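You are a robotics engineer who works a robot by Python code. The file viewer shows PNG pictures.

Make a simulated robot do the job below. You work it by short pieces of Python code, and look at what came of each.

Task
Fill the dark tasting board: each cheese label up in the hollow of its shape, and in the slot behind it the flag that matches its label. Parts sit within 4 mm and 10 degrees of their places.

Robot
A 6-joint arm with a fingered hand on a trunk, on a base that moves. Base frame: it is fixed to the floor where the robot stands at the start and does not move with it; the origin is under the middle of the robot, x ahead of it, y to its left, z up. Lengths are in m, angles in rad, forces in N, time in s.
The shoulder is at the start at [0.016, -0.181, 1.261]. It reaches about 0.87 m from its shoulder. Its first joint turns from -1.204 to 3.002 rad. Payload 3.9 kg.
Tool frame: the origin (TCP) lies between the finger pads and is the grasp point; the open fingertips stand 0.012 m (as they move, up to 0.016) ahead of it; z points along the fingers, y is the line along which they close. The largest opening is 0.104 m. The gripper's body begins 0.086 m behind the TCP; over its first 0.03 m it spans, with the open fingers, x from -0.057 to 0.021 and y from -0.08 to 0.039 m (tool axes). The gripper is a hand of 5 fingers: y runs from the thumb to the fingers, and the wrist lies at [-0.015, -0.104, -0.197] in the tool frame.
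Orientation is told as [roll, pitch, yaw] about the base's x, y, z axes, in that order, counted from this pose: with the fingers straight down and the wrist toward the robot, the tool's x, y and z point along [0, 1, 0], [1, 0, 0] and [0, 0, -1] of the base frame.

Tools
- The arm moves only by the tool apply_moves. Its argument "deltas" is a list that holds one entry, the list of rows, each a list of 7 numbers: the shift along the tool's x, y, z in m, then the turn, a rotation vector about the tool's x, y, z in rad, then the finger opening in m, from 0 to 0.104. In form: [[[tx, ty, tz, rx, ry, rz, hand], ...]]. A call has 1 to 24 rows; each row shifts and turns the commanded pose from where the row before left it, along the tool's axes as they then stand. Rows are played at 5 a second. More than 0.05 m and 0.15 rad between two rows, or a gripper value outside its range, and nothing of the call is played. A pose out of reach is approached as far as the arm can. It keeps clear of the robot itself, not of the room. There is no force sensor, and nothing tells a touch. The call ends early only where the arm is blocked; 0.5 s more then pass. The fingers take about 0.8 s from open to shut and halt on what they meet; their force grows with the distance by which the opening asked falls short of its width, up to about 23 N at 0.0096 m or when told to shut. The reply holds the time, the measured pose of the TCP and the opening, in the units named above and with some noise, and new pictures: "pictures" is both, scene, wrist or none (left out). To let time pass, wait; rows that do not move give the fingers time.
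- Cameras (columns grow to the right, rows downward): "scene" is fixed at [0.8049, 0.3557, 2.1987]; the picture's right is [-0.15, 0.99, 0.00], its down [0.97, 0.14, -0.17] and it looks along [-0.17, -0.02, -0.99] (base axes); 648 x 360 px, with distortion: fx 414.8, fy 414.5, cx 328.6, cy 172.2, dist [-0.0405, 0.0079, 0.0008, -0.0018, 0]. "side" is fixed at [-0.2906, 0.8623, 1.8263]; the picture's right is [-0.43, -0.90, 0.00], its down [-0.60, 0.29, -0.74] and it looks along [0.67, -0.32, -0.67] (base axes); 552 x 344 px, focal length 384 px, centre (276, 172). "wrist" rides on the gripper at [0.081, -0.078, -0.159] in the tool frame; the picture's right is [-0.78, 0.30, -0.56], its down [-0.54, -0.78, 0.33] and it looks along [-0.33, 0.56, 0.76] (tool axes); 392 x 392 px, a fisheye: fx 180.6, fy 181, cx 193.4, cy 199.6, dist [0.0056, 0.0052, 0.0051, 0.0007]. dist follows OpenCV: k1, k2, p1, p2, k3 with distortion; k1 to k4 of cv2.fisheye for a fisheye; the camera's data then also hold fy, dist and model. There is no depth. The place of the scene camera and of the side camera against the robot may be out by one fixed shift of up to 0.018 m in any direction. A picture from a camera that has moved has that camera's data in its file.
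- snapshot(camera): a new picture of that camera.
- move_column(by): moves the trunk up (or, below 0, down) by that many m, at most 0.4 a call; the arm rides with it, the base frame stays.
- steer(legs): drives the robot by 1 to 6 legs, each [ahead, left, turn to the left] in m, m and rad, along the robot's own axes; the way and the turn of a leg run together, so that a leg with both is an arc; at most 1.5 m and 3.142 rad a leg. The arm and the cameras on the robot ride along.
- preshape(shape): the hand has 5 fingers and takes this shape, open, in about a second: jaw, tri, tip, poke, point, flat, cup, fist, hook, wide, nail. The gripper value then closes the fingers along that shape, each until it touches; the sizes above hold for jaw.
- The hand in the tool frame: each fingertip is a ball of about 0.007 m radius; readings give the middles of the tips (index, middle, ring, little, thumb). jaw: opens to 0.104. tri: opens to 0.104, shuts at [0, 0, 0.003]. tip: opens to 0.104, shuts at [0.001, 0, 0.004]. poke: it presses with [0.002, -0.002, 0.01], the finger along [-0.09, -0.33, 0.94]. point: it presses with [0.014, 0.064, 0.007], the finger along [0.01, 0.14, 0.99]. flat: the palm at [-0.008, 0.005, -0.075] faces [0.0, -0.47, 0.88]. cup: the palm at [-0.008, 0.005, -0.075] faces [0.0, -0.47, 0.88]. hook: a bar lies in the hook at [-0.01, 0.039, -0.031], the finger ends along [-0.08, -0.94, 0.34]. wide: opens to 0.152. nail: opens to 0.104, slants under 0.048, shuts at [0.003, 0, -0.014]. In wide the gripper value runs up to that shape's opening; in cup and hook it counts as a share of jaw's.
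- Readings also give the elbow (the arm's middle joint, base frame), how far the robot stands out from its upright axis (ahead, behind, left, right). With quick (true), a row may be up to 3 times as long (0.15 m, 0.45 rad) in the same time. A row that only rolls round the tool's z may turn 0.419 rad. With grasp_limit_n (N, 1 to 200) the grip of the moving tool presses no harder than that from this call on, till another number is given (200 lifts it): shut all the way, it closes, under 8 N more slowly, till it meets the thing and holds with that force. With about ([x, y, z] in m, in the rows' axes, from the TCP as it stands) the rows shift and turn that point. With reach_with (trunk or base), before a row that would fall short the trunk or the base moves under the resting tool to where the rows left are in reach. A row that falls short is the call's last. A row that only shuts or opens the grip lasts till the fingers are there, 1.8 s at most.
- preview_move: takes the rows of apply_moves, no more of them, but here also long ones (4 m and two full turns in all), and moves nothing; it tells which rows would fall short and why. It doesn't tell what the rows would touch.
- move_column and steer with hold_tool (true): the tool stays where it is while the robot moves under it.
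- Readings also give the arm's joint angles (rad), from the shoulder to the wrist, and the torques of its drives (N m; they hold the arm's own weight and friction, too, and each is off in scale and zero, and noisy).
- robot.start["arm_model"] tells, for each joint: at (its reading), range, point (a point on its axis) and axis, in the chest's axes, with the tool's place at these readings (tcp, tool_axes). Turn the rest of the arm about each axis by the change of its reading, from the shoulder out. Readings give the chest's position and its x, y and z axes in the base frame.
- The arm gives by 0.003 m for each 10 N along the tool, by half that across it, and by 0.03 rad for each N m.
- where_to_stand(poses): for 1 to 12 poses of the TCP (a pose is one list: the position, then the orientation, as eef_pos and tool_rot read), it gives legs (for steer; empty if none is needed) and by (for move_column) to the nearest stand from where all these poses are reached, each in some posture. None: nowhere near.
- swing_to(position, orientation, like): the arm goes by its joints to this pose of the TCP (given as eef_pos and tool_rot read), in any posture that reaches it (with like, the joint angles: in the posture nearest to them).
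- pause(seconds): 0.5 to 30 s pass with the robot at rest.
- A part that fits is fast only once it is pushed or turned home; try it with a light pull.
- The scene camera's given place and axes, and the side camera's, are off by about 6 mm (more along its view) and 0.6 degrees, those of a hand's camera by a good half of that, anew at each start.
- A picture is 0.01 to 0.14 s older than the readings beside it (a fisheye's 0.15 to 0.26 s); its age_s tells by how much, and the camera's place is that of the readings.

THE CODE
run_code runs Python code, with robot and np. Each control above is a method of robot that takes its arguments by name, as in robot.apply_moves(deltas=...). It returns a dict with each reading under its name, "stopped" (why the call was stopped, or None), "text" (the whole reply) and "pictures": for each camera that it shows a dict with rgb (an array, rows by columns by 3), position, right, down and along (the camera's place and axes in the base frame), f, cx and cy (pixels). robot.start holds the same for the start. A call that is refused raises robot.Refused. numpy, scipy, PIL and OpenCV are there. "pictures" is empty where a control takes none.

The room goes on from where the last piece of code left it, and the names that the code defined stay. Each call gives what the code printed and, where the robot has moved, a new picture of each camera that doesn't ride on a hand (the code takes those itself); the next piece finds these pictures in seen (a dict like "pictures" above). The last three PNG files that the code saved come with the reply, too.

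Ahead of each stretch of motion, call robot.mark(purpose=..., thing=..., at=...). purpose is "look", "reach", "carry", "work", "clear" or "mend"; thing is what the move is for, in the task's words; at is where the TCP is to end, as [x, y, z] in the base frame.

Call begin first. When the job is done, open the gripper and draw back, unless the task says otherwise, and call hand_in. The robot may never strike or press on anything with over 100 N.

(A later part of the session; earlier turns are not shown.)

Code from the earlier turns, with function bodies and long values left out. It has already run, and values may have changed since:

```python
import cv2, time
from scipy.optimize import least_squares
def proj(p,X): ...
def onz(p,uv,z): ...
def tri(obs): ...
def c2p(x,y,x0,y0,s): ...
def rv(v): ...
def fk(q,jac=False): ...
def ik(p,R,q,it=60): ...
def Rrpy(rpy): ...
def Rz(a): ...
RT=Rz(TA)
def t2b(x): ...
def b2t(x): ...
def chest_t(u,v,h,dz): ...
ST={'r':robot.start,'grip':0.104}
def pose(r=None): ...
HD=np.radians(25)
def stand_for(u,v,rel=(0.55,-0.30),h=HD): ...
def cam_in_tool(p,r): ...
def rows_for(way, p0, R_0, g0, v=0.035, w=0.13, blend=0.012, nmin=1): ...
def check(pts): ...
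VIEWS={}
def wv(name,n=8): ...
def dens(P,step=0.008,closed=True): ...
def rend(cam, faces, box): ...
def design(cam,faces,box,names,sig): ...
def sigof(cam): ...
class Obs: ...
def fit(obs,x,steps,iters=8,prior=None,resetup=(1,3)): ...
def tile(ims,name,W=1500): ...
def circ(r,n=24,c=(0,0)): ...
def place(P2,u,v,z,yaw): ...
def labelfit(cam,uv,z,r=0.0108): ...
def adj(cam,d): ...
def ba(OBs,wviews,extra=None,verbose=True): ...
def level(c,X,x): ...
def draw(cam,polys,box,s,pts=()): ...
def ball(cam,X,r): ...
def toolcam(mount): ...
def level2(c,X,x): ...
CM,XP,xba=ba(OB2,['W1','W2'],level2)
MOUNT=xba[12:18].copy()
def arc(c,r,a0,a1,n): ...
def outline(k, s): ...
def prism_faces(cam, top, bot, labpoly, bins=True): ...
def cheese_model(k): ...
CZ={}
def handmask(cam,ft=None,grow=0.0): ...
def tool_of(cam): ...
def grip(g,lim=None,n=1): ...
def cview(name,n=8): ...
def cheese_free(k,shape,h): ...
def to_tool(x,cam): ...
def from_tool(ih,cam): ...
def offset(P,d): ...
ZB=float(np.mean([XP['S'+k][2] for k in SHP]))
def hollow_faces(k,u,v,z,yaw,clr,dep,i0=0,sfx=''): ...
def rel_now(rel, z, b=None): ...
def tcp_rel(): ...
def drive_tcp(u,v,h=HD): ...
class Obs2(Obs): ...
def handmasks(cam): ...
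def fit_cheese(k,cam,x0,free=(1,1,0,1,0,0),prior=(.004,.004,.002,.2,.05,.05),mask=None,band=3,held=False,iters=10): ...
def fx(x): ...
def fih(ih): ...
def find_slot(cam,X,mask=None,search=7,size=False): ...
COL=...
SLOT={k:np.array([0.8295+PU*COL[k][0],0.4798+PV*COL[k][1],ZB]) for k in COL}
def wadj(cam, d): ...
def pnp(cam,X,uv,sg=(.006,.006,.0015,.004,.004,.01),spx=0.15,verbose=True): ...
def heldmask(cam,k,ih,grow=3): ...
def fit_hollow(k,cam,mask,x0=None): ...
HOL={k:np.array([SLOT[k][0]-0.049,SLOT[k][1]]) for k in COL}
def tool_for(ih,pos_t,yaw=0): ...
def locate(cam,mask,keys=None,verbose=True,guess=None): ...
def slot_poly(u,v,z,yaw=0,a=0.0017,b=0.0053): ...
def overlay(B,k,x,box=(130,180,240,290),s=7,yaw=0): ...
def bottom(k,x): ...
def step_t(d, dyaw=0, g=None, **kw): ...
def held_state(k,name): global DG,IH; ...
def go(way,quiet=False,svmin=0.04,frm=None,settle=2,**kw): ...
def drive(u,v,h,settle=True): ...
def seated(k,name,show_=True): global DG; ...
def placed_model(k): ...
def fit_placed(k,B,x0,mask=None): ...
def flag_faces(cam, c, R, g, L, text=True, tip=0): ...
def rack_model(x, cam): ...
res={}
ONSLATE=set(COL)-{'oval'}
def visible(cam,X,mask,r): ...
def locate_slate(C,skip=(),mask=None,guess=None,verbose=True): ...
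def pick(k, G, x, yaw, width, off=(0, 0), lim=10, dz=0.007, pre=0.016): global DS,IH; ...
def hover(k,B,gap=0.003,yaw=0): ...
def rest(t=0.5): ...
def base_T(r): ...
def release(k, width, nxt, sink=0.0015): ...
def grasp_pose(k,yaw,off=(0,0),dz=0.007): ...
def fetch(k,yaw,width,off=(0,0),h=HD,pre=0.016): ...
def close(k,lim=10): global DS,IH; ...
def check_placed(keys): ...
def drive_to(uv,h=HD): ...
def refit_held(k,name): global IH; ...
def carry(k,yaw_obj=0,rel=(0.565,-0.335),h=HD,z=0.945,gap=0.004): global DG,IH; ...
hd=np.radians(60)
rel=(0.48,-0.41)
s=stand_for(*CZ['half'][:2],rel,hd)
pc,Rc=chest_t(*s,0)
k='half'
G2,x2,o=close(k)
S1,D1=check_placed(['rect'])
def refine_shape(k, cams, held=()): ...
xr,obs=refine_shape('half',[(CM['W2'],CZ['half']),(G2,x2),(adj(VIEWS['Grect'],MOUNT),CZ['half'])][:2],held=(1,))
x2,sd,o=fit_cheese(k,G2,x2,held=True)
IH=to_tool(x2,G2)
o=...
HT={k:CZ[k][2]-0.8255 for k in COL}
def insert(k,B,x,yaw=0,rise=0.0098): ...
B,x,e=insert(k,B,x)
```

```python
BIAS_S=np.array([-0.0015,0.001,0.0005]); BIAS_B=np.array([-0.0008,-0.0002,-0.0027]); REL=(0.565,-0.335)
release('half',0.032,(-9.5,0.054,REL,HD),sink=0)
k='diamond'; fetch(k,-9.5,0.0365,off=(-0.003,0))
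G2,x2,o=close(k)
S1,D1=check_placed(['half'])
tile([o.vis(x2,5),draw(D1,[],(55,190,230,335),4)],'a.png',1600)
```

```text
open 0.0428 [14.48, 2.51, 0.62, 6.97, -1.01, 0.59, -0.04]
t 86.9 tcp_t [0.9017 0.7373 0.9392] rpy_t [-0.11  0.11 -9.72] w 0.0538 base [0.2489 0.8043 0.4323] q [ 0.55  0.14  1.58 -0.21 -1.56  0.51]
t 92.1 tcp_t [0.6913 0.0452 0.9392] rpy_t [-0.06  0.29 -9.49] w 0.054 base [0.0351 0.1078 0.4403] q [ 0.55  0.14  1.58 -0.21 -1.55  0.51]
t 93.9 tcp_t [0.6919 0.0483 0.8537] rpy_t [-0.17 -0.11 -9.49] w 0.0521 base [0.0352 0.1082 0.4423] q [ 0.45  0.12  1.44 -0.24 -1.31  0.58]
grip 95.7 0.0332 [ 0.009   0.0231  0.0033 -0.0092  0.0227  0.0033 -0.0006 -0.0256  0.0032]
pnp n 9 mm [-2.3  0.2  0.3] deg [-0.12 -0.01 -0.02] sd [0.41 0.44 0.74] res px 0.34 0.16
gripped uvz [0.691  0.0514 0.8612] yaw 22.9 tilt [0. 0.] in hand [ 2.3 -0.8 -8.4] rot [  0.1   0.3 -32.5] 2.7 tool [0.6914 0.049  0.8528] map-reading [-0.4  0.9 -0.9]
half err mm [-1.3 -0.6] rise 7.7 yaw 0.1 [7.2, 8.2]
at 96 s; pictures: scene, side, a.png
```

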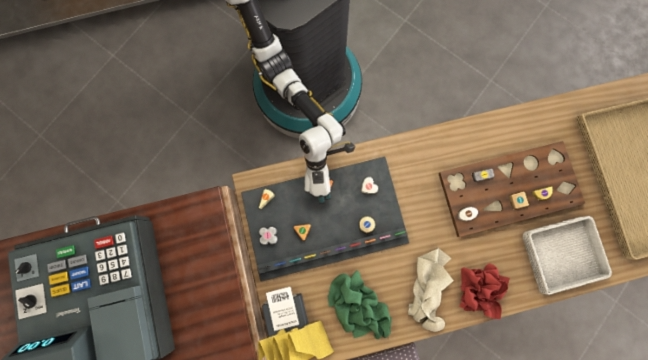

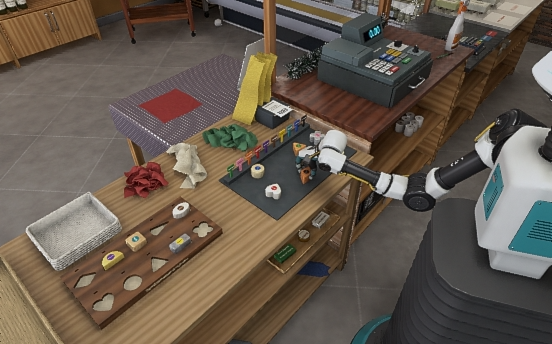

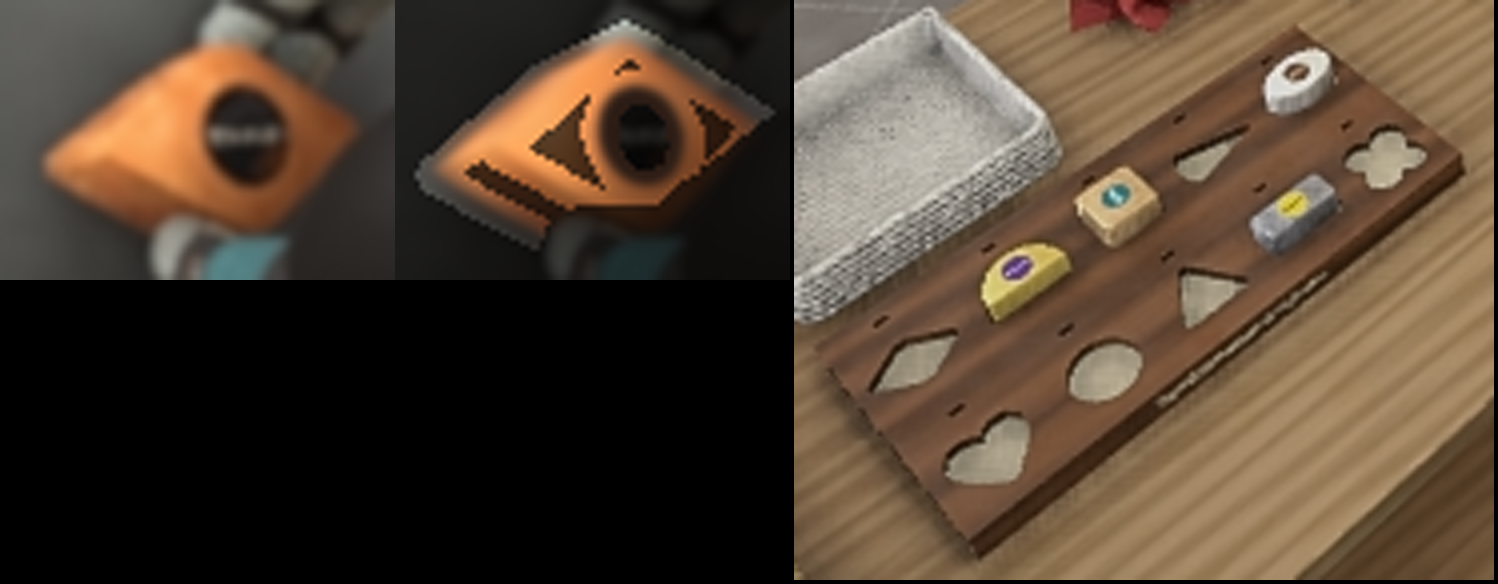

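```python
for kk in COL: CZ[kk][4]=max(CZ[kk][4],HT[kk]-0.0015)
B,x,e=carry(k,rel=(0.565,-0.35),gap=0.005); print(B['slots'].keys())
tile([overlay(B,k,x),draw(B,[],(40,130,300,390),3)],'a.png',1600)
```

```text
t 97.5 tcp_t [0.6954 0.0315 0.9446] rpy_t [ -0.11  -0.06 -32.53] w 0.0325 base [0.0352 0.1082 0.4403] q [ 0.61  0.09  1.46 -0.45 -1.64  0.84]
in hand [ 2.4 -1.2 -8.4] rot [ -0.1   2.6 -32.2] 2.3
t 102.0 tcp_t [0.89   0.8201 0.9445] rpy_t [ -0.23   0.   -33.33] w 0.0325 base [0.2331 0.9176 0.4173] q [ 0.61  0.09  1.46 -0.45 -1.64  0.84]
in hand [ 2.9 -1.3 -8.4] rot [  0.8   1.1 -27.8] 2.6
t 103.5 tcp_t [0.8919 0.8295 0.8781] rpy_t [ -0.86  -0.97 -27.71] w 0.0326 base [0.2331 0.9176 0.4173] q [ 0.52  0.08  1.37 -0.45 -1.44  0.84]
torques [15.87, 2.4, 0.64, 7.43, -1.3, 0.53, -0.01]
in hand [ 2.3 -1.6 -8.4] rot [  1.    2.8 -29.5] 2.7
pnp n 2 mm [-1.1 -2.5 -3.1] deg [-0.    0.   -0.16] sd [0.22 0.33 0.5 ] res px 0.06 0.04
uvz [0.8907 0.8309 0.8837] yaw 1.6 tilt [ 1.5 -0.3] bottom err mm [1.1 0.8 4.2] tool [0.8911 0.8279 0.8754]
map-reading [-0.8 -1.6 -2.7]
dict_keys(['heart', 'diamond'])
at 104 s; pictures: scene, side, a.png
```

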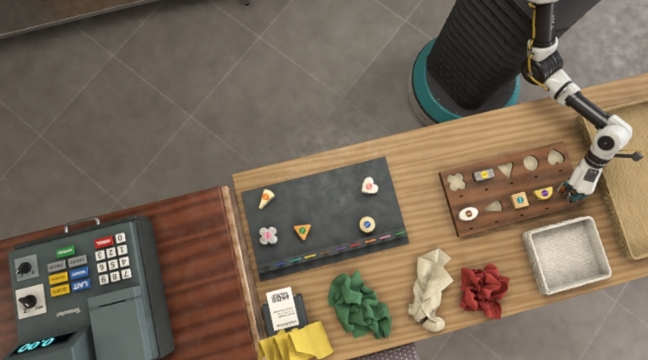

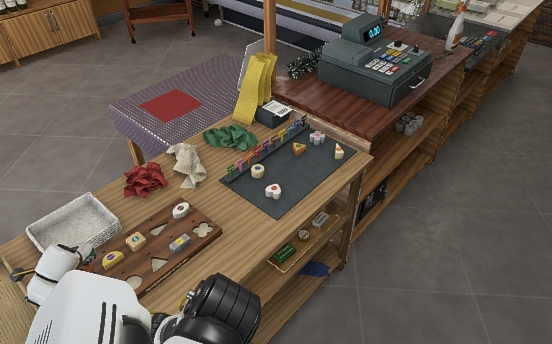

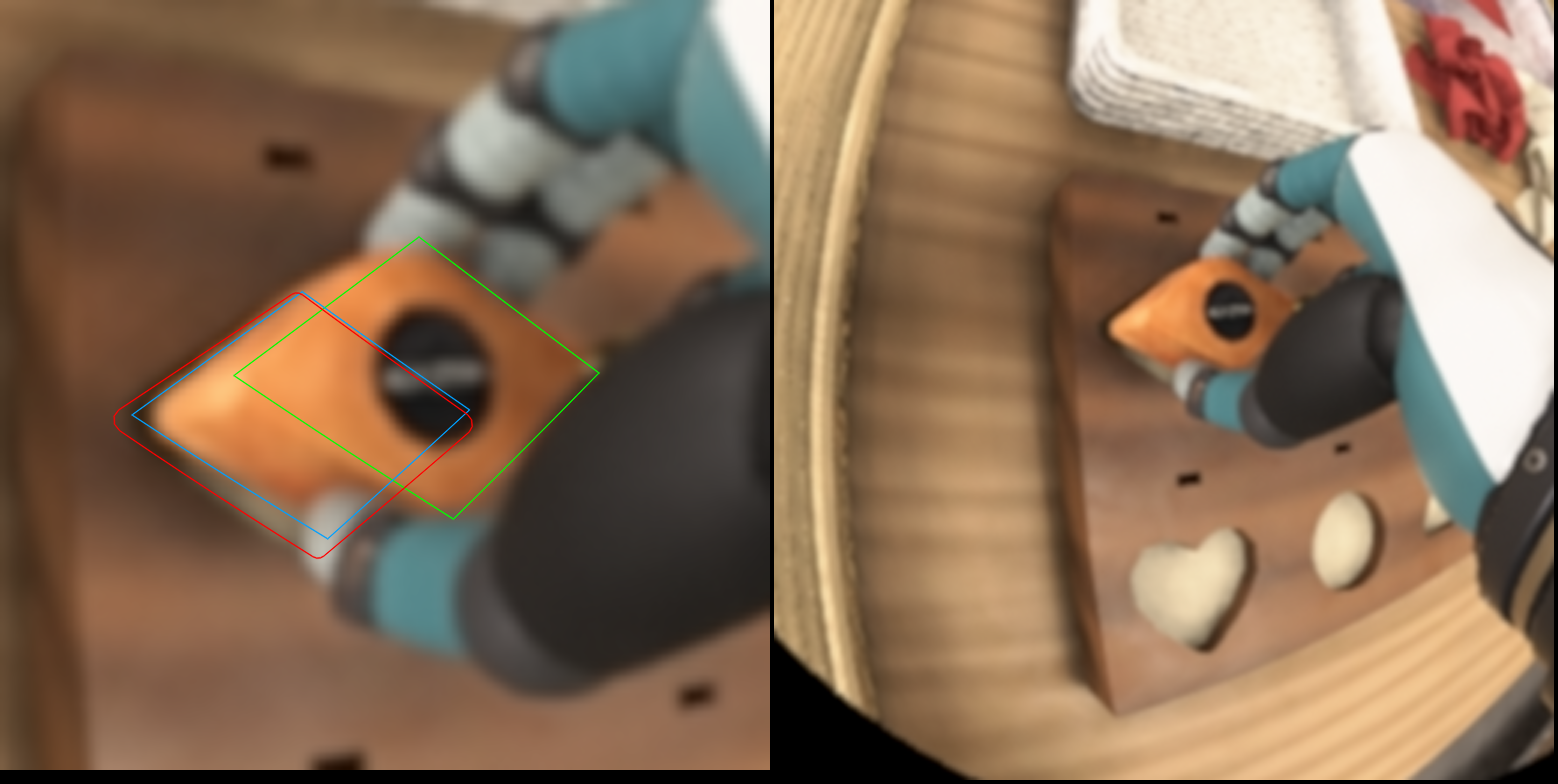

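```python
ims=[]; ihG=to_tool(x2,G2)
for n in ('Gdiamond','Ldiamond','Adiamond','Hdiamond'):
    C=adj(VIEWS[n],MOUNT); print(n,np.array(C['r']['fingertips'])[[0,1,4]].ravel())
    xx=from_tool(ihG,C); R=RT@rv([xx[4],xx[5],0])@Rz(xx[3]); oo=dens(outline(k,CZ[k][5:])); f=lambda z:np.column_stack([oo,np.full(len(oo),z)])@R.T+t2b(xx[:3])
    ims.append(draw(C,[(f(0),(0,255,0)),(f(-CZ[k][4]),(0,160,255))],(143,205,223,265),9))
tile(ims,'a.png')
```

```text
Gdiamond [ 0.009   0.0231  0.0033 -0.0092  0.0227  0.0033 -0.0006 -0.0256  0.0032]
Ldiamond [ 0.0085  0.0241  0.0036 -0.0092  0.0227  0.0033 -0.0001 -0.025   0.0021]
Adiamond [ 0.0085  0.0241  0.0036 -0.0092  0.0227  0.0033  0.0008 -0.0256  0.0032]
Hdiamond [ 0.0095  0.0236  0.0049 -0.0092  0.0227  0.0033 -0.0001 -0.0257  0.003 ]
at 104 s; pictures: a.png
```

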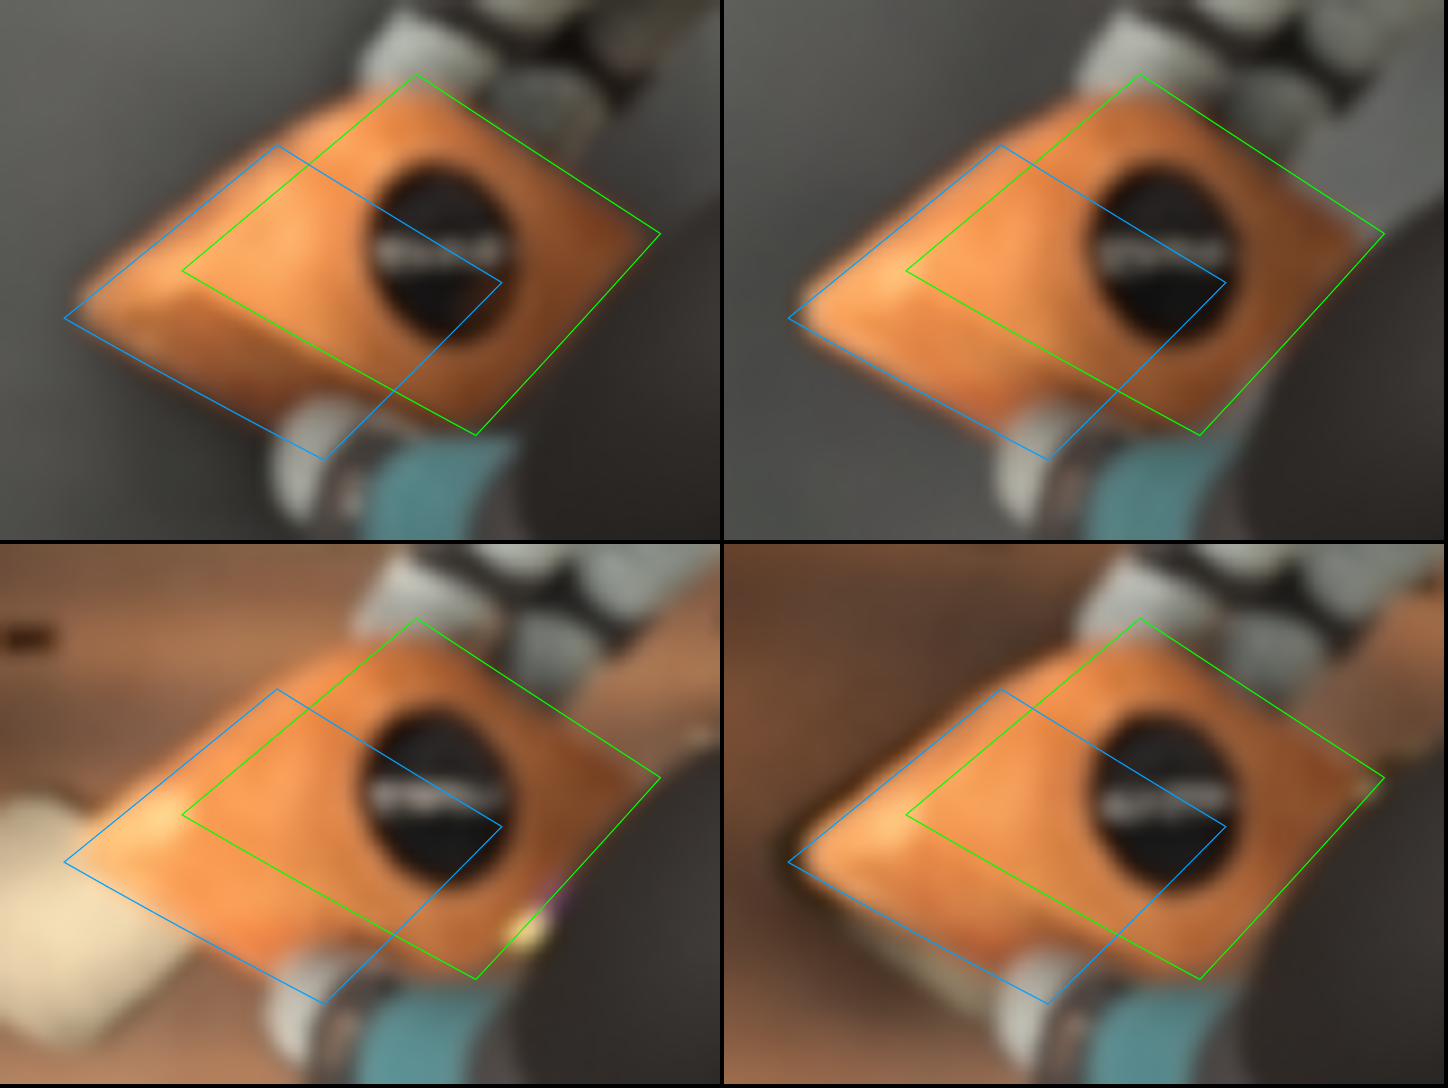

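```python
x[3]=np.radians(3.0); x[4]=np.radians(0.8); IH=to_tool(x,B)
B,x,e=insert(k,B,x)
tile([overlay(B,k,x,s=5),draw(B,[],(130,180,240,290),5)],'a.png',1600)
fr=[robot.snapshot(camera='wrist')['pictures']['wrist']['rgb'].astype(np.float32) for i in range(6)]
g=[f.mean(2)[100:330,40:300] for f in fr]
for i in range(1,6):
    Wm=np.eye(2,3,dtype=np.float32); cc,Wm=cv2.findTransformECC(g[0],g[i],Wm,cv2.MOTION_TRANSLATION); print(Wm[:,2],fr[i].mean((0,1)),(fr[i]-fr[0]).std())
```

```text
t 105.0 tcp_t [0.8924 0.8282 0.8673] rpy_t [ -0.97  -0.74 -30.52] w 0.0326 base [0.2331 0.9176 0.4173] q [ 0.52  0.07  1.34 -0.48 -1.43  0.9 ]
torques [15.86, 2.59, 0.72, 7.38, -1.32, 0.49, -0.03]
in hand [ 2.3 -1.6 -8.4] rot [  0.3   2.5 -30.8] 2.8
pnp n 2 mm [-0.4 -1.9 -0.9] deg [-0.   -0.01 -0.18] sd [0.18 0.29 0.43] res px 0.02 0.01
uvz [0.8895 0.83   0.8716] yaw -0.0 tilt [ 1.1 -0.7] bottom err mm [ 0.2 -0.3 -7.9] tool [0.8898 0.8271 0.8633]
[0.0001 0.0037] [135.7987 113.3797  90.247 ] 1.6396185
[-0.0003  0.0049] [141.1602 118.1086  94.1109] 4.06762
[-0.0012 -0.002 ] [125.8696 104.9626  83.3724] 3.7617846
[-0.0003  0.0005] [135.2905 112.9479  89.8991] 1.4539921
[-0.005   0.0088] [144.3243 120.9154  96.4819] 5.593642
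at 105 s; pictures: scene, side, a.png
```

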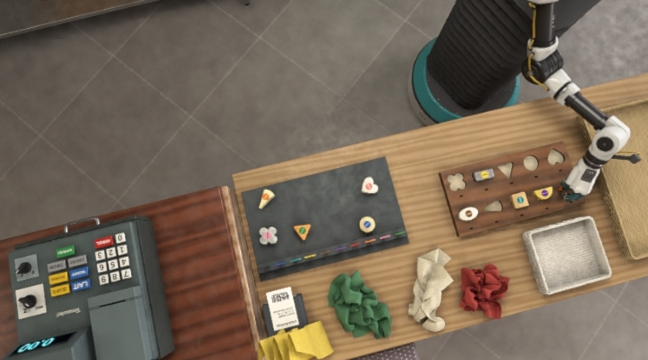

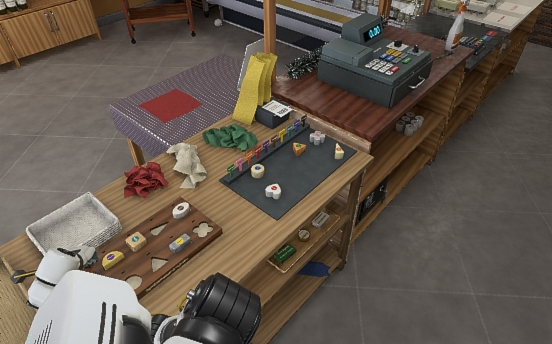

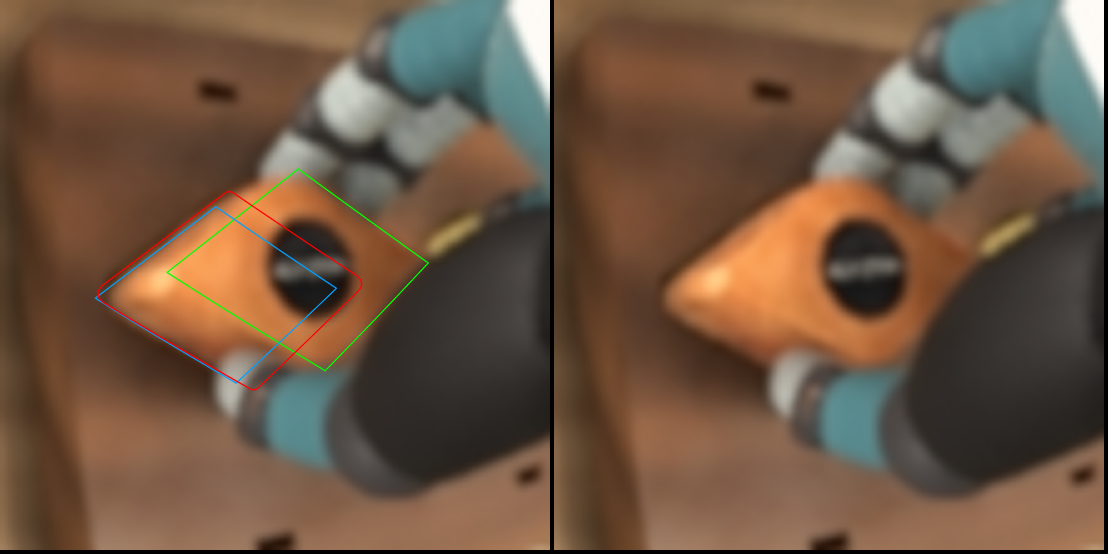

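```python
def slate_cam(n,present,skip=()):
    global ONSLATE
    keep=ONSLATE; ONSLATE=set(present); C=adj(VIEWS[n],MOUNT); m=handmask(C)
    if n[0] in 'GL' or n in('W4','W5'): m[200:275,150:225]=True
    try: G,d=locate_slate(C,skip=skip,mask=m,verbose=False)
    finally: ONSLATE=keep
    return G
rem=['heart','round','tri','clover','wedge']
Gs={n:slate_cam(n,rem+ex) for n,ex in [('Psquare',['rect','diamond','square']),('Grect',['diamond']),('Gdiamond',[]),('Lrect',['diamond']),('W5',['diamond','rect','half']),('Ghalf',['diamond'])]}
ims=[]
for kk in rem:
    cams=[(G,CZ[kk]) for n,G in Gs.items() if np.linalg.norm(t2b(CZ[kk][:3])-G['position'])<0.3 and visible(G,t2b(CZ[kk][:3]),handmask(G),20)]
    print(kk,len(cams),[n for n,G in Gs.items() if any(G is c[0] for c in cams)])
    if cams:
        xr,obs=refine_shape(kk,cams); ns=len(CZ[kk])-5; print(xr[1+ns:].reshape(-1,3)-CZ[kk][[0,1,3]]); ims.append(obs[0].vis(xr,6)); res['ref'+kk]=xr
tile(ims,'a.png')
```

```text
heart 4 ['Psquare', 'Grect', 'Gdiamond', 'Lrect']
heart h 0.0286 shape [0.0087 0.0138 0.0151 0.0273 0.0149] was [0.0289 0.0092 0.0139 0.015  0.0285 0.0153] poses  [2.2, 2.5, 2.3, 2.6]
[[-0.0007  0.     -0.0048]
 [-0.0001  0.0001  0.019 ]
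 [-0.0001  0.0002  0.0295]
 [-0.0004  0.0003  0.0086]]
round 3 ['Grect', 'Gdiamond', 'Lrect']
round h 0.0301 shape [0.0247] was [0.0314 0.0246] poses  [2.3, 2.2, 2.3]
[[ 0.0001 -0.0006  0.0554]
 [ 0.0001 -0.0007 -0.0234]
 [ 0.0007 -0.0005  0.0108]]
tri 1 ['Ghalf']
tri h 0.0357 shape [0.0337 0.0174 0.0293] was [0.0357 0.0317 0.0157 0.0277] poses  [2.4]
[[ 0.0005 -0.0001 -0.0094]]
clover 0 []
wedge 1 ['W5']
wedge h 0.0388 shape [0.0653 0.0437 0.0172] was [0.0377 0.0656 0.0428 0.0173] poses  [2.3]
[[-0.0002  0.0001 -0.0019]]
at 105 s; pictures: a.png
```

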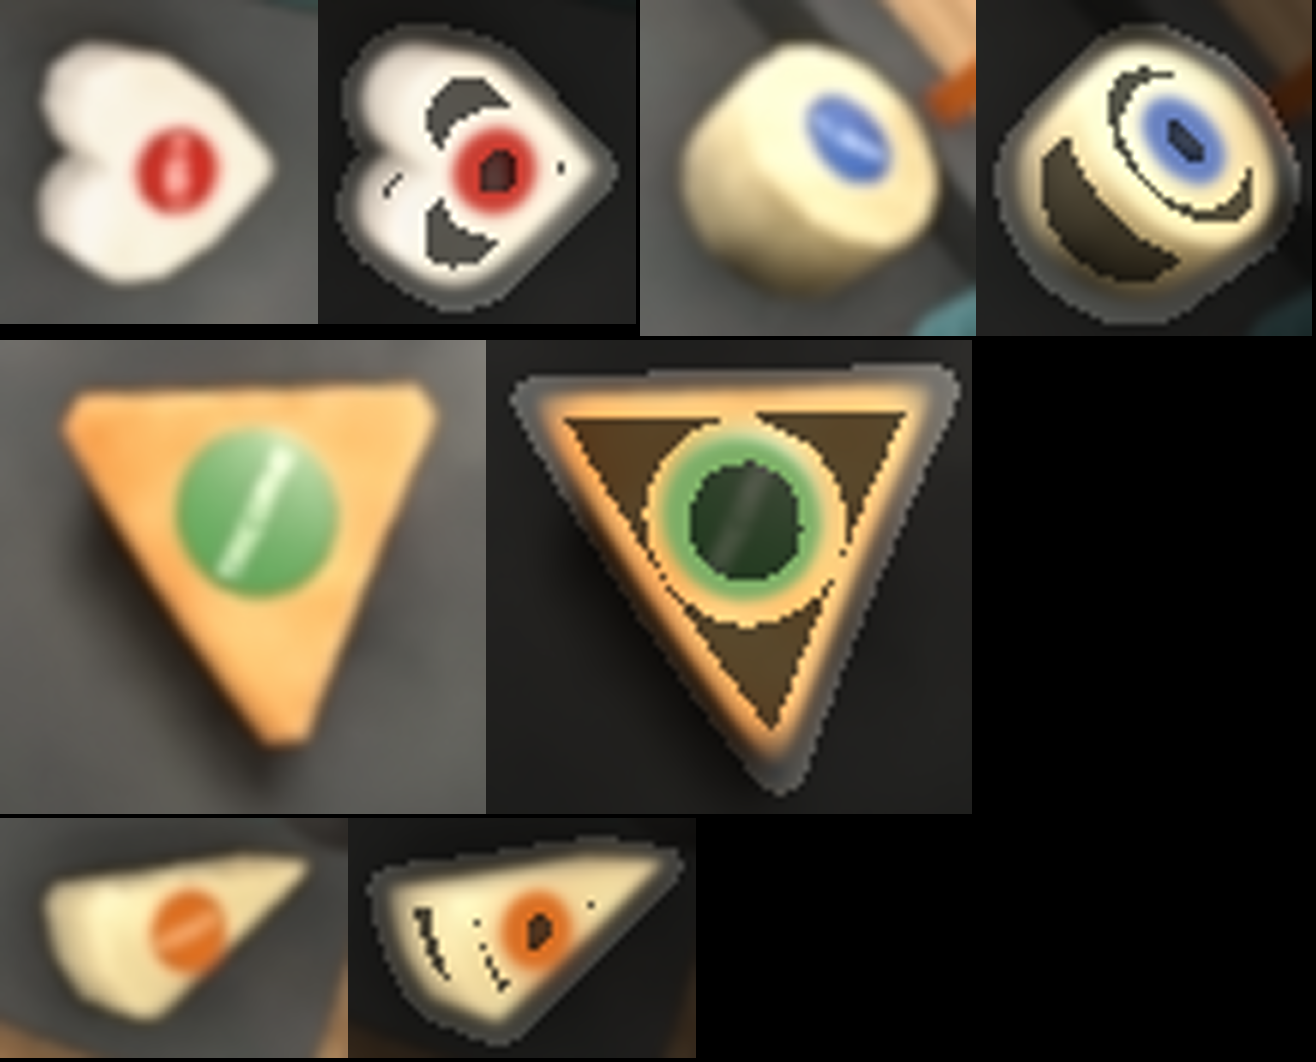

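```python
_outline=outline
def outline(k,s):
    if k=='tri':
        r,c=s[0],s[1]; out=[]; hw=(2*r-c)*np.tan(np.pi/6)
        for a in (0,2*np.pi/3,4*np.pi/3):
            d=np.array([np.cos(a),np.sin(a)]); n=np.array([-d[1],d[0]]); out+=[c*d-hw*n,c*d+hw*n]
        return np.array(out)
    return _outline(k,s)
CZ['tri']=np.r_[CZ['tri'][:5],0.0168,0.029]
xr,obs=refine_shape('tri',[(Gs['Ghalf'],CZ['tri']),(CM['W2'],CZ['tri'])]); CZ['tri'][5:]=xr[1:3]; print(xr[3:].reshape(-1,3)-CZ['tri'][[0,1,3]])
CZ['heart'][5:]=res['refheart'][1:6]; CZ['heart'][:2]+=[-0.0003,0.0001]; CZ['heart'][3]+=0.013; CZ['round'][:2]+=[0.0003,-0.0006]; CZ['wedge'][5:]=res['refwedge'][1:4]
ims=[]
for n,kks in (('W8c',['wedge','tri']),('W10',['wedge','tri']),('Hrect',['tri','round']),('Hdiamond',['heart','round']),('Hhalf',['heart','round'])):
    C=adj(VIEWS[n],MOUNT); mm=handmask(C); mm[200:275,145:230]=True
    Bx,d=locate(C,mm,verbose=False,guess=np.array([-0.001,-0.001,-0.002,0,0,0]))
    for kk in kks:
        if visible(Bx,t2b([*HOL[kk],ZB]),mm,14):
            x_,o=fit_hollow(kk,Bx,mm); print(n,kk,(x_[:2]-SLOT[kk][:2]).round(4),x_[2:],round(float(o.rms),1))
            if n in('W8c','Hdiamond'): ims.append(draw(Bx,[(place(dens(offset(outline(kk,CZ[kk][5:]),x_[3])),*x_[:2],ZB,x_[2]),(255,0,0))],o.box,5))
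hy=np.degrees(CZ['heart'][3])-48; print(hy)
release('diamond',0.0365,(hy,0.068,REL,HD),sink=0.0015)
k='heart'; fetch(k,hy,0.050,off=(-0.002,0.006))
G2,x2,o=close(k)
S1,D1=check_placed(['diamond'])
tile(ims+[o.vis(x2,5),draw(D1,[],(55,190,230,335),3)],'a.png',1600)
```

```text
tri h 0.0305 shape [0.017  0.0293] was [0.0357 0.0168 0.029 ] poses  [2.2, 2.2]
[[ 0.0002 -0.0001 -0.0103]
 [-0.     -0.0003 -0.0018]]
W8c wedge [-0.0491  0.0084] [0.0078 0.0016 0.0085] 1.2
W10 wedge [-0.0491  0.009 ] [0.0083 0.0021 0.0085] 1.0
Hrect tri [-0.0495  0.0002] [-0.0089  0.0016  0.0085] 0.9
Hrect round [-0.0493  0.0001] [0.     0.0017 0.0085] 1.3
Hdiamond heart [-0.05    0.0003] [0.0351 0.0023 0.0085] 1.6
Hdiamond round [-0.0488  0.0004] [0.     0.0015 0.0085] 1.3
Hhalf heart [-0.0494 -0.0001] [0.028  0.0018 0.0085] 1.5
Hhalf round [-0.0488 -0.    ] [0.     0.0017 0.0085] 1.3
62.3854794039692
open 0.0452 [15.6, 1.94, 0.68, 7.13, -1.27, 0.5, -0.04]
t 110.1 tcp_t [0.8846 0.841  0.9406] rpy_t [-0.46 -0.06 61.32] w 0.0689 base [0.2331 0.9176 0.4173] q [ 0.6   0.45  1.53  0.82 -1.57 -0.57]
t 115.4 tcp_t [0.7301 0.2032 0.9407] rpy_t [-0.57 -0.06 62.36] w 0.0689 base [0.0781 0.2642 0.4393] q [ 0.6   0.45  1.53  0.82 -1.57 -0.57]
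t 116.9 tcp_t [0.7298 0.1948 0.8479] rpy_t [-0.06  0.06 62.53] w 0.0629 base [0.0781 0.2642 0.4393] q [ 0.52  0.42  1.35  0.8  -1.38 -0.72]
grip 118.5 0.043 [ 0.01    0.0287  0.0036 -0.0085  0.0291  0.0043 -0.0001 -0.0308  0.0034]
Traceback (most recent call last):
  File "code29", line 25, in locate_slate
    g,d=pnp(C,X,UV,spx=0.3,verbose=verbose and rnd==1)
        ~~~^^^^^^^^^^^^^^^^^^^^^^^^^^^^^^^^^^^^^^^^^^^
  File "code22", line 13, in pnp
    s=least_squares(f,np.zeros(6),loss='soft_l1',f_scale=2,x_scale=0.001); sd=np.sqrt(np.diag(np.linalg.inv(s.jac.T@s.jac)))
  File "code22", line 12, in <lambda>
    f=lambda d:np.r_[((proj(wadj(cam,d),X)-uv)/spx).ravel(),d/sg]
                       ~~~~^^^^^^^^^^^^^^^
  File "code3", line 12, in proj
    Y=(X-p['position'])@camR(p)
       ~^~~~~~~~~~~~~~
ValueError: operands could not be broadcast together with shapes (1,0) (3,)
at 118 s; pictures: scene, side
```

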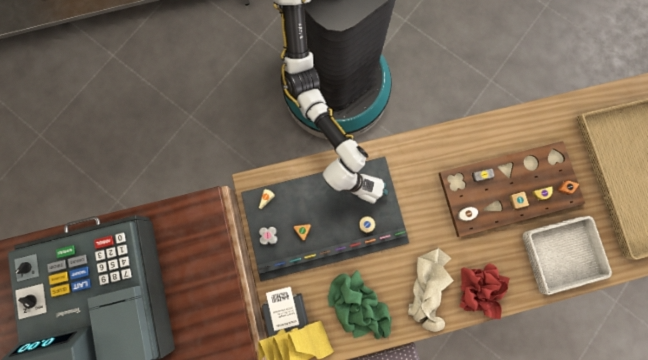

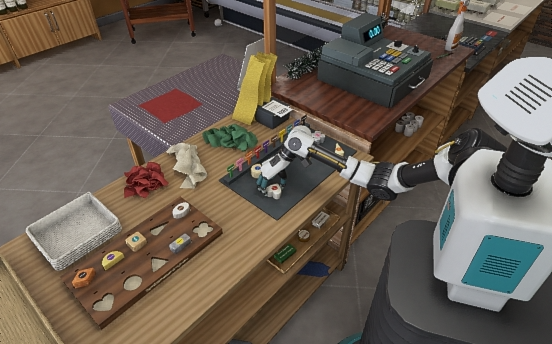

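```python
def by_reading(C,bias):
    p,R=pose(C['r']); return wadj(C,np.r_[b2t(p-tool_of(C)[0])+bias,0,0,0])
def after_close(k,C):
    global IH
    x=CZ[k][:4]; G2=by_reading(C,np.array([-0.0015,0.001,0.0])); d0=np.r_[b2t(G2['position']-C['position']),0,0,0]; ih=to_tool(np.r_[x,0,0],G2)
    try: G2,DS=locate_slate(C,skip=[k],mask=handmask(C)|heldmask(C,k,ih),guess=d0)
    except ValueError: print('no landmarks')
    x2,sd,o=fit_cheese(k,G2,x,held=True); IH=to_tool(x2,G2); print('gripped',fx(x2),fih(IH),round(float(o.rms),1),'tool',b2t(tool_of(G2)[0]),'map-reading',(b2t(tool_of(G2)[0]-pose()[0])*1000).round(1))
    return G2,x2,o
def close(k,lim=10):
    grip(0.0,lim); return after_close(k,cview('G'+k))
G2,x2,o=after_close(k,adj(VIEWS['Gheart'],MOUNT))
S1,D1=check_placed(['diamond'])
tile(ims+[o.vis(x2,5),draw(D1,[],(55,190,230,335),3)],'a.png',1600)
```

```text
no landmarks
gripped uvz [0.7248 0.1926 0.8559] yaw 111.7 tilt [0. 0.] in hand [ 1.8 -4.4 -7.7] rot [  0.1   0.  -49.3] 3.0 tool [0.7285 0.1957 0.8482] map-reading [-1.5  1.   0. ]
diamond err mm [-0.3 -0.9] rise 6.5 yaw 2.0 [5.6, 7.3]
at 118 s; pictures: a.png
```

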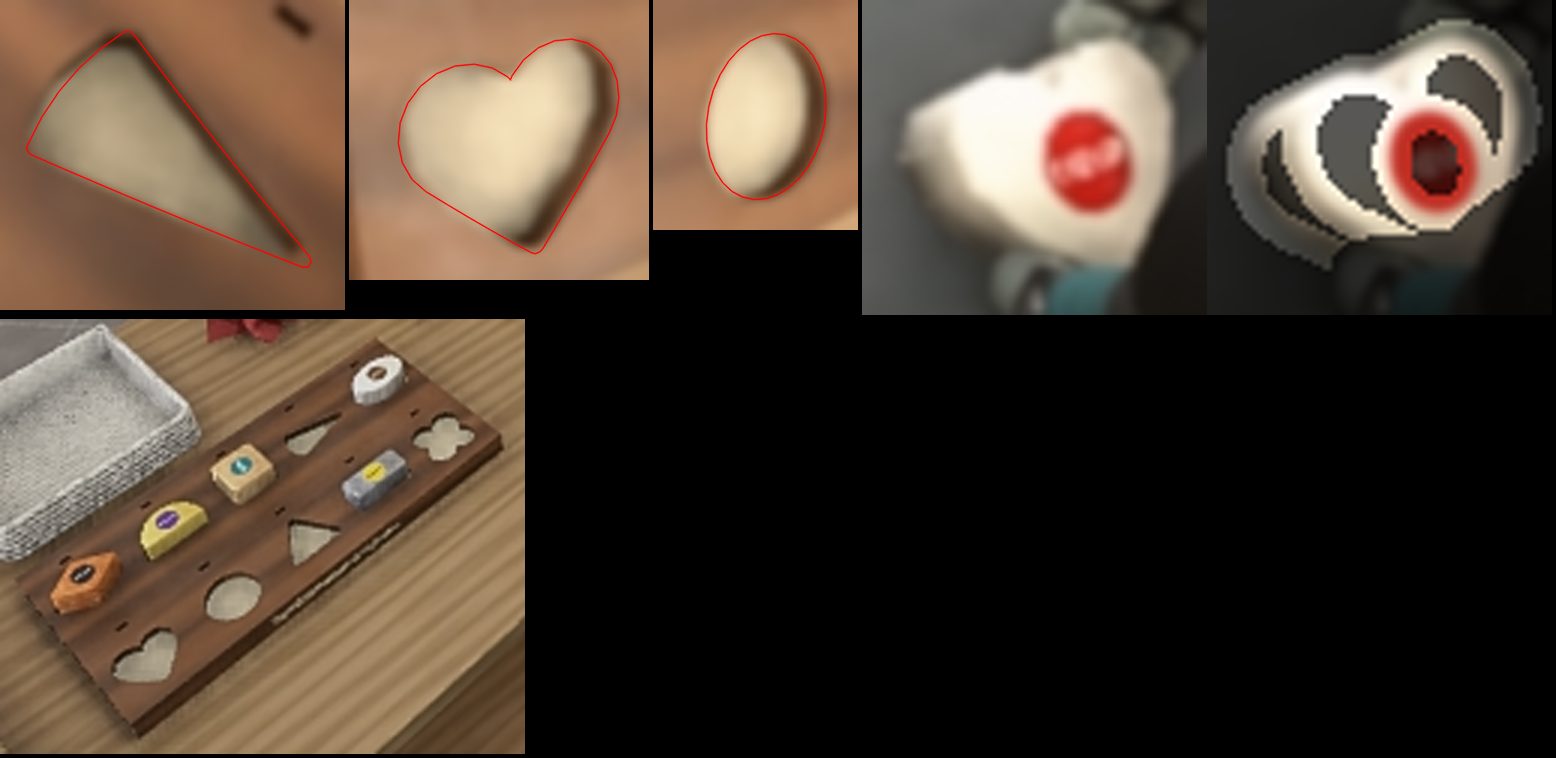

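```python
HOL['heart'][0]=SLOT['heart'][0]-0.0496; HOL['wedge'][1]=SLOT['wedge'][1]+0.0086; HOL['tri'][0]=SLOT['tri'][0]-0.0492
def wood_ok_fit(): pass
B,x,e=carry(k,yaw_obj=np.radians(1),rel=(0.55,-0.36),gap=0.006); print(B['slots'].keys())
tile([overlay(B,k,x),draw(B,[],(40,130,300,390),3)],'a.png',1600)
```

```text
t 122.8 tcp_t [0.7309 0.172  0.9469] rpy_t [  0.11   0.11 -48.17] w 0.0425 base [0.0781 0.2642 0.4393] q [ 0.65  0.07  1.39 -0.56 -1.74  1.07]
in hand [ 2.2 -4.9 -7.7] rot [ -0.8  -0.5 -46.4] 2.3
t 126.5 tcp_t [0.7791 0.8243 0.9462] rpy_t [  0.06   0.17 -47.88] w 0.0435 base [0.1275 0.913  0.4423] q [ 0.65  0.07  1.39 -0.56 -1.74  1.07]
in hand [ 1.8 -5.2 -7.7] rot [ -1.    1.2 -46.4] 2.2
t 128.2 tcp_t [0.7822 0.8275 0.8732] rpy_t [ -1.15   0.29 -45.42] w 0.0435 base [0.1276 0.913  0.4423] q [ 0.58  0.07  1.25 -0.55 -1.57  1.13]
torques [16.79, 2.27, 0.62, 7.38, -1.4, 0.32, -0.06]
in hand [ 1.8 -5.2 -7.7] rot [ -1.3   0.  -46.2] 2.9
pnp n 5 mm [-0.4 -2.5 -1.7] deg [-0.14  0.43 -0.25] sd [0.26 0.39 0.8 ] res px 0.2 0.11
uvz [0.7807 0.8319 0.8793] yaw 0.5 tilt [-1.3  0.2] bottom err mm [0.7 0.2 6.2] tool [0.7828 0.8268 0.8716]
map-reading [ 0.6 -0.7 -1.6]
dict_keys(['heart', 'wedge', 'square', 'half', 'diamond'])
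at 128 s; pictures: scene, side, a.png
```

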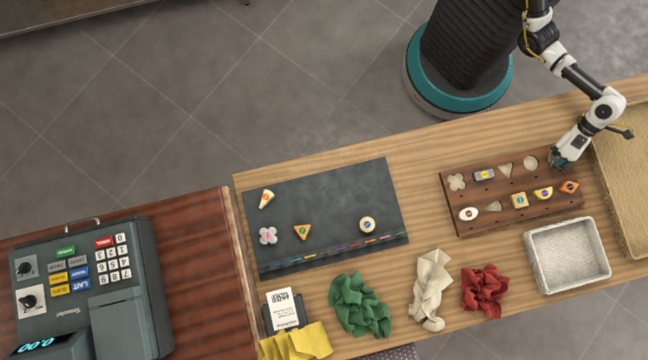

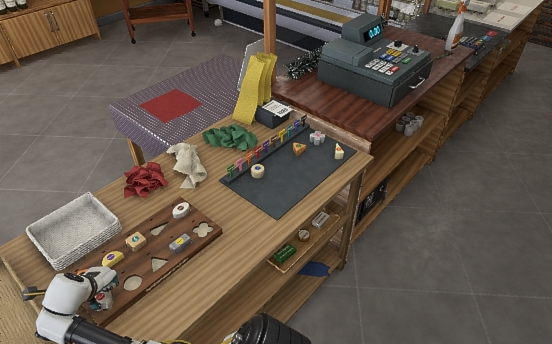

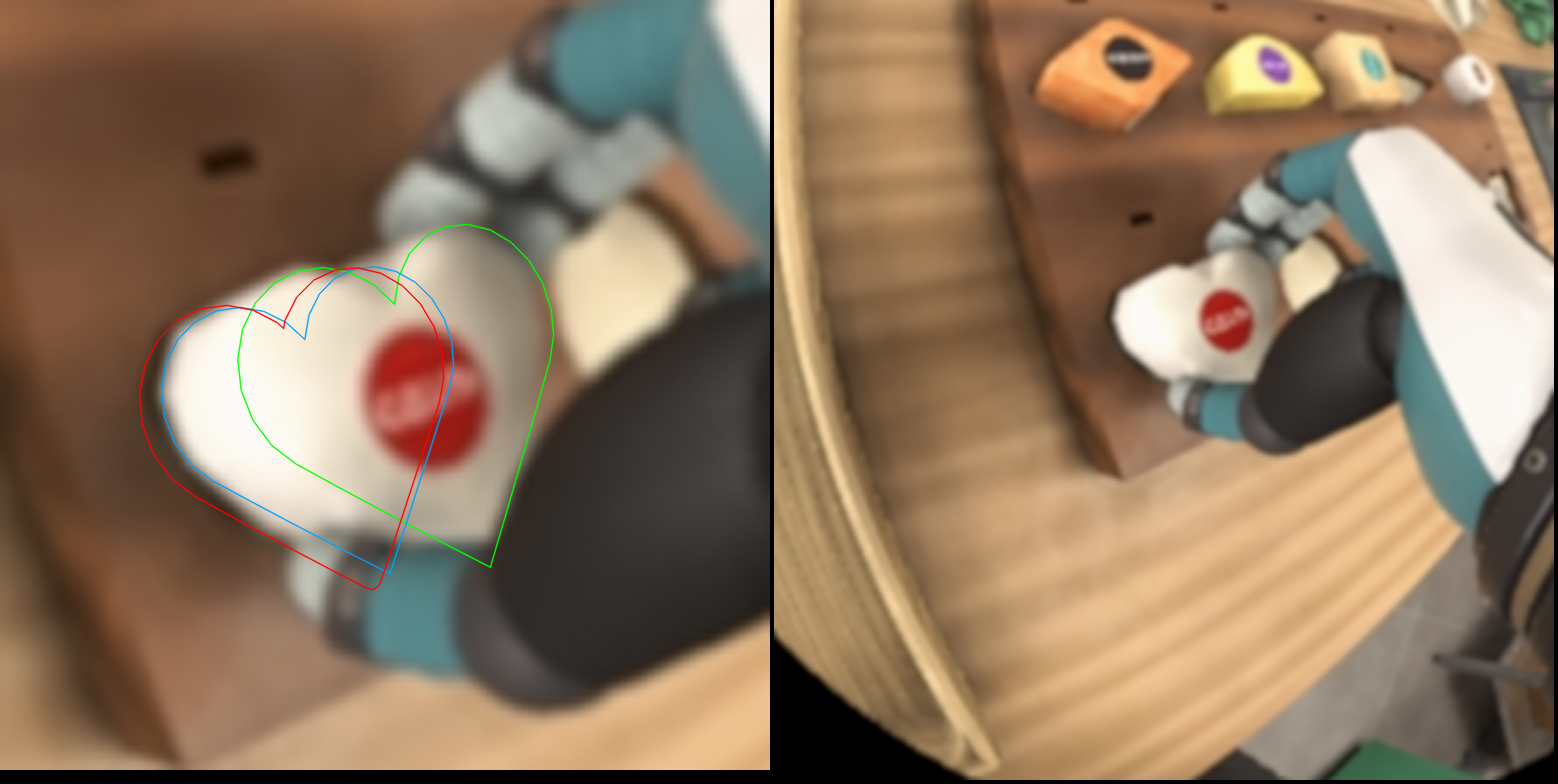

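```python
B,x,e=insert(k,B,x,yaw=np.radians(1))
tile([overlay(B,k,x,s=4),draw(adj(VIEWS['Aheart'],MOUNT),[],(0,200,392,392),2),draw(adj(VIEWS['Adiamond'],MOUNT),[],(0,200,392,392),2)],'a.png',1600)
print(b2t(onz(B,[248,381],0.0)[0]),b2t(onz(B,[248,381],0.15)[0]))
```

```text
t 129.9 tcp_t [0.7816 0.8283 0.8597] rpy_t [ -1.32   0.34 -44.96] w 0.0437 base [0.1276 0.913  0.4423] q [ 0.57  0.07  1.23 -0.54 -1.54  1.14]
torques [16.52, 1.91, 0.62, 7.28, -1.4, 0.33, -0.02]
in hand [ 2.2 -4.4 -7.7] rot [ -1.1   2.2 -47. ] 2.8
pnp n 4 mm [-0.4 -0.3 -0.4] deg [ 0.04  0.35 -0.55] sd [0.27 0.69 1.06] res px 5.69 2.12
uvz [0.7804 0.8324 0.8673] yaw 1.5 tilt [ 0.9 -0.3] bottom err mm [ 0.6  1.9 -5.8] tool [0.7817 0.8276 0.8595]
[-0.7873  0.1838  0.    ] [-0.5557  0.2952  0.15  ]
at 130 s; pictures: scene, side, a.png
```

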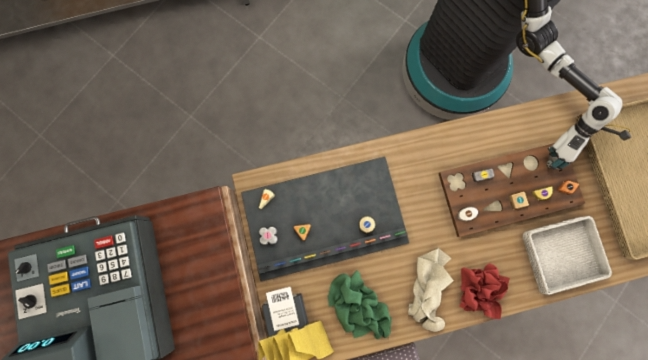

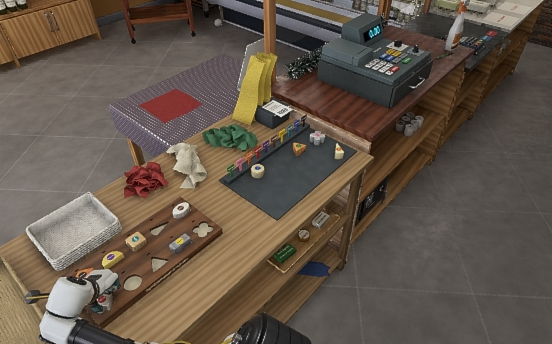

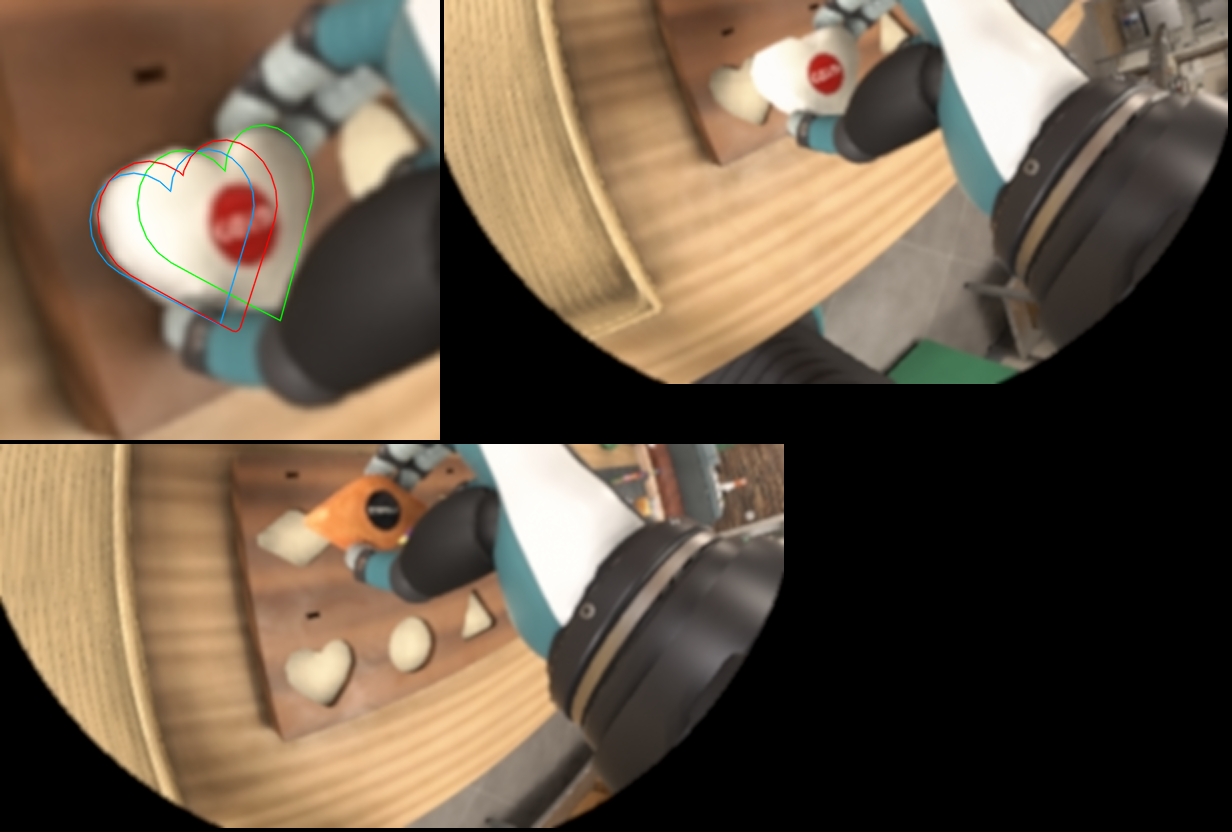

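```python
def pnp(cam,X,uv,sg=(.006,.006,.0015,.004,.004,.01),spx=0.15,verbose=True):
    X=np.array(X); uv=np.array(uv); sg=np.array(sg)
    if len(X)==0: raise ValueError('no points')
    while True:
        f=lambda d:np.r_[((proj(wadj(cam,d),X)-uv)/spx).ravel(),d/sg]
        s=least_squares(f,np.zeros(6),loss='soft_l1',f_scale=2,x_scale=0.001); e=np.linalg.norm(s.fun[:-6].reshape(-1,2),axis=1)*spx
        if e.max()>6*spx and len(X)>2: keep=np.arange(len(X))!=e.argmax(); X,uv=X[keep],uv[keep]
        else: break
    sd=np.sqrt(np.diag(np.linalg.inv(s.jac.T@s.jac)))
    if verbose: print('pnp n',len(X),'mm',(s.x[:3]*1000).round(1),'deg',np.degrees(s.x[3:]).round(2),'sd',(sd[:3]*1000).round(2),'res px',e.max().round(2))
    return wadj(cam,s.x),s.x
release('heart',0.050,(46.3,0.046,REL,HD),sink=0.002)
k='wedge'; fetch(k,46.3,0.027,off=(-0.005,0))
G2,x2,o=close(k,8)
S1,D1=check_placed(['heart'])
tile([o.vis(x2,6),draw(D1,[],(55,190,230,335),3)],'a.png',1600)
```

```text
open 0.0617 [14.34, 1.97, 0.65, 6.17, -0.87, 0.14, -0.04]
t 135.0 tcp_t [0.782  0.852  0.9402] rpy_t [ 0.17  0.29 46.6 ] w 0.046 base [0.1276 0.913  0.4423] q [ 0.55  0.42  1.61  0.64 -1.51 -0.3 ]
t 142.6 tcp_t [ 0.685  -0.1478  0.9411] rpy_t [ 0.29  0.17 46.6 ] w 0.046 base [ 0.0296 -0.0821  0.4403] q [ 0.55  0.43  1.61  0.65 -1.52 -0.3 ]
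t 143.9 tcp_t [ 0.6807 -0.1453  0.8528] rpy_t [-0.06  0.   46.08] w 0.0415 base [ 0.0297 -0.082   0.4403] q [ 0.46  0.36  1.47  0.6  -1.31 -0.4 ]
grip 145.5 0.0189 [ 0.0077  0.0167  0.0045 -0.0092  0.0128  0.0042 -0.0002 -0.0209  0.0029]
pnp n 2 mm [-1.3  1.2  0.9] deg [-0.01 -0.12  0.14] sd [1.99 1.52 1.18] res px 0.2
gripped uvz [ 0.6756 -0.1435  0.8602] yaw 45.4 tilt [0. 0.] in hand [ 4.4 -3.3 -8.4] rot [0.2 0.1 0.8] 3.0 tool [ 0.6811 -0.1442  0.8518] map-reading [ 0.4  1.6 -0.9]
heart err mm [ 0.2 -0.4] rise 8.2 yaw 1.9 [6.6, 7.7]
at 145 s; pictures: scene, side, a.png
```

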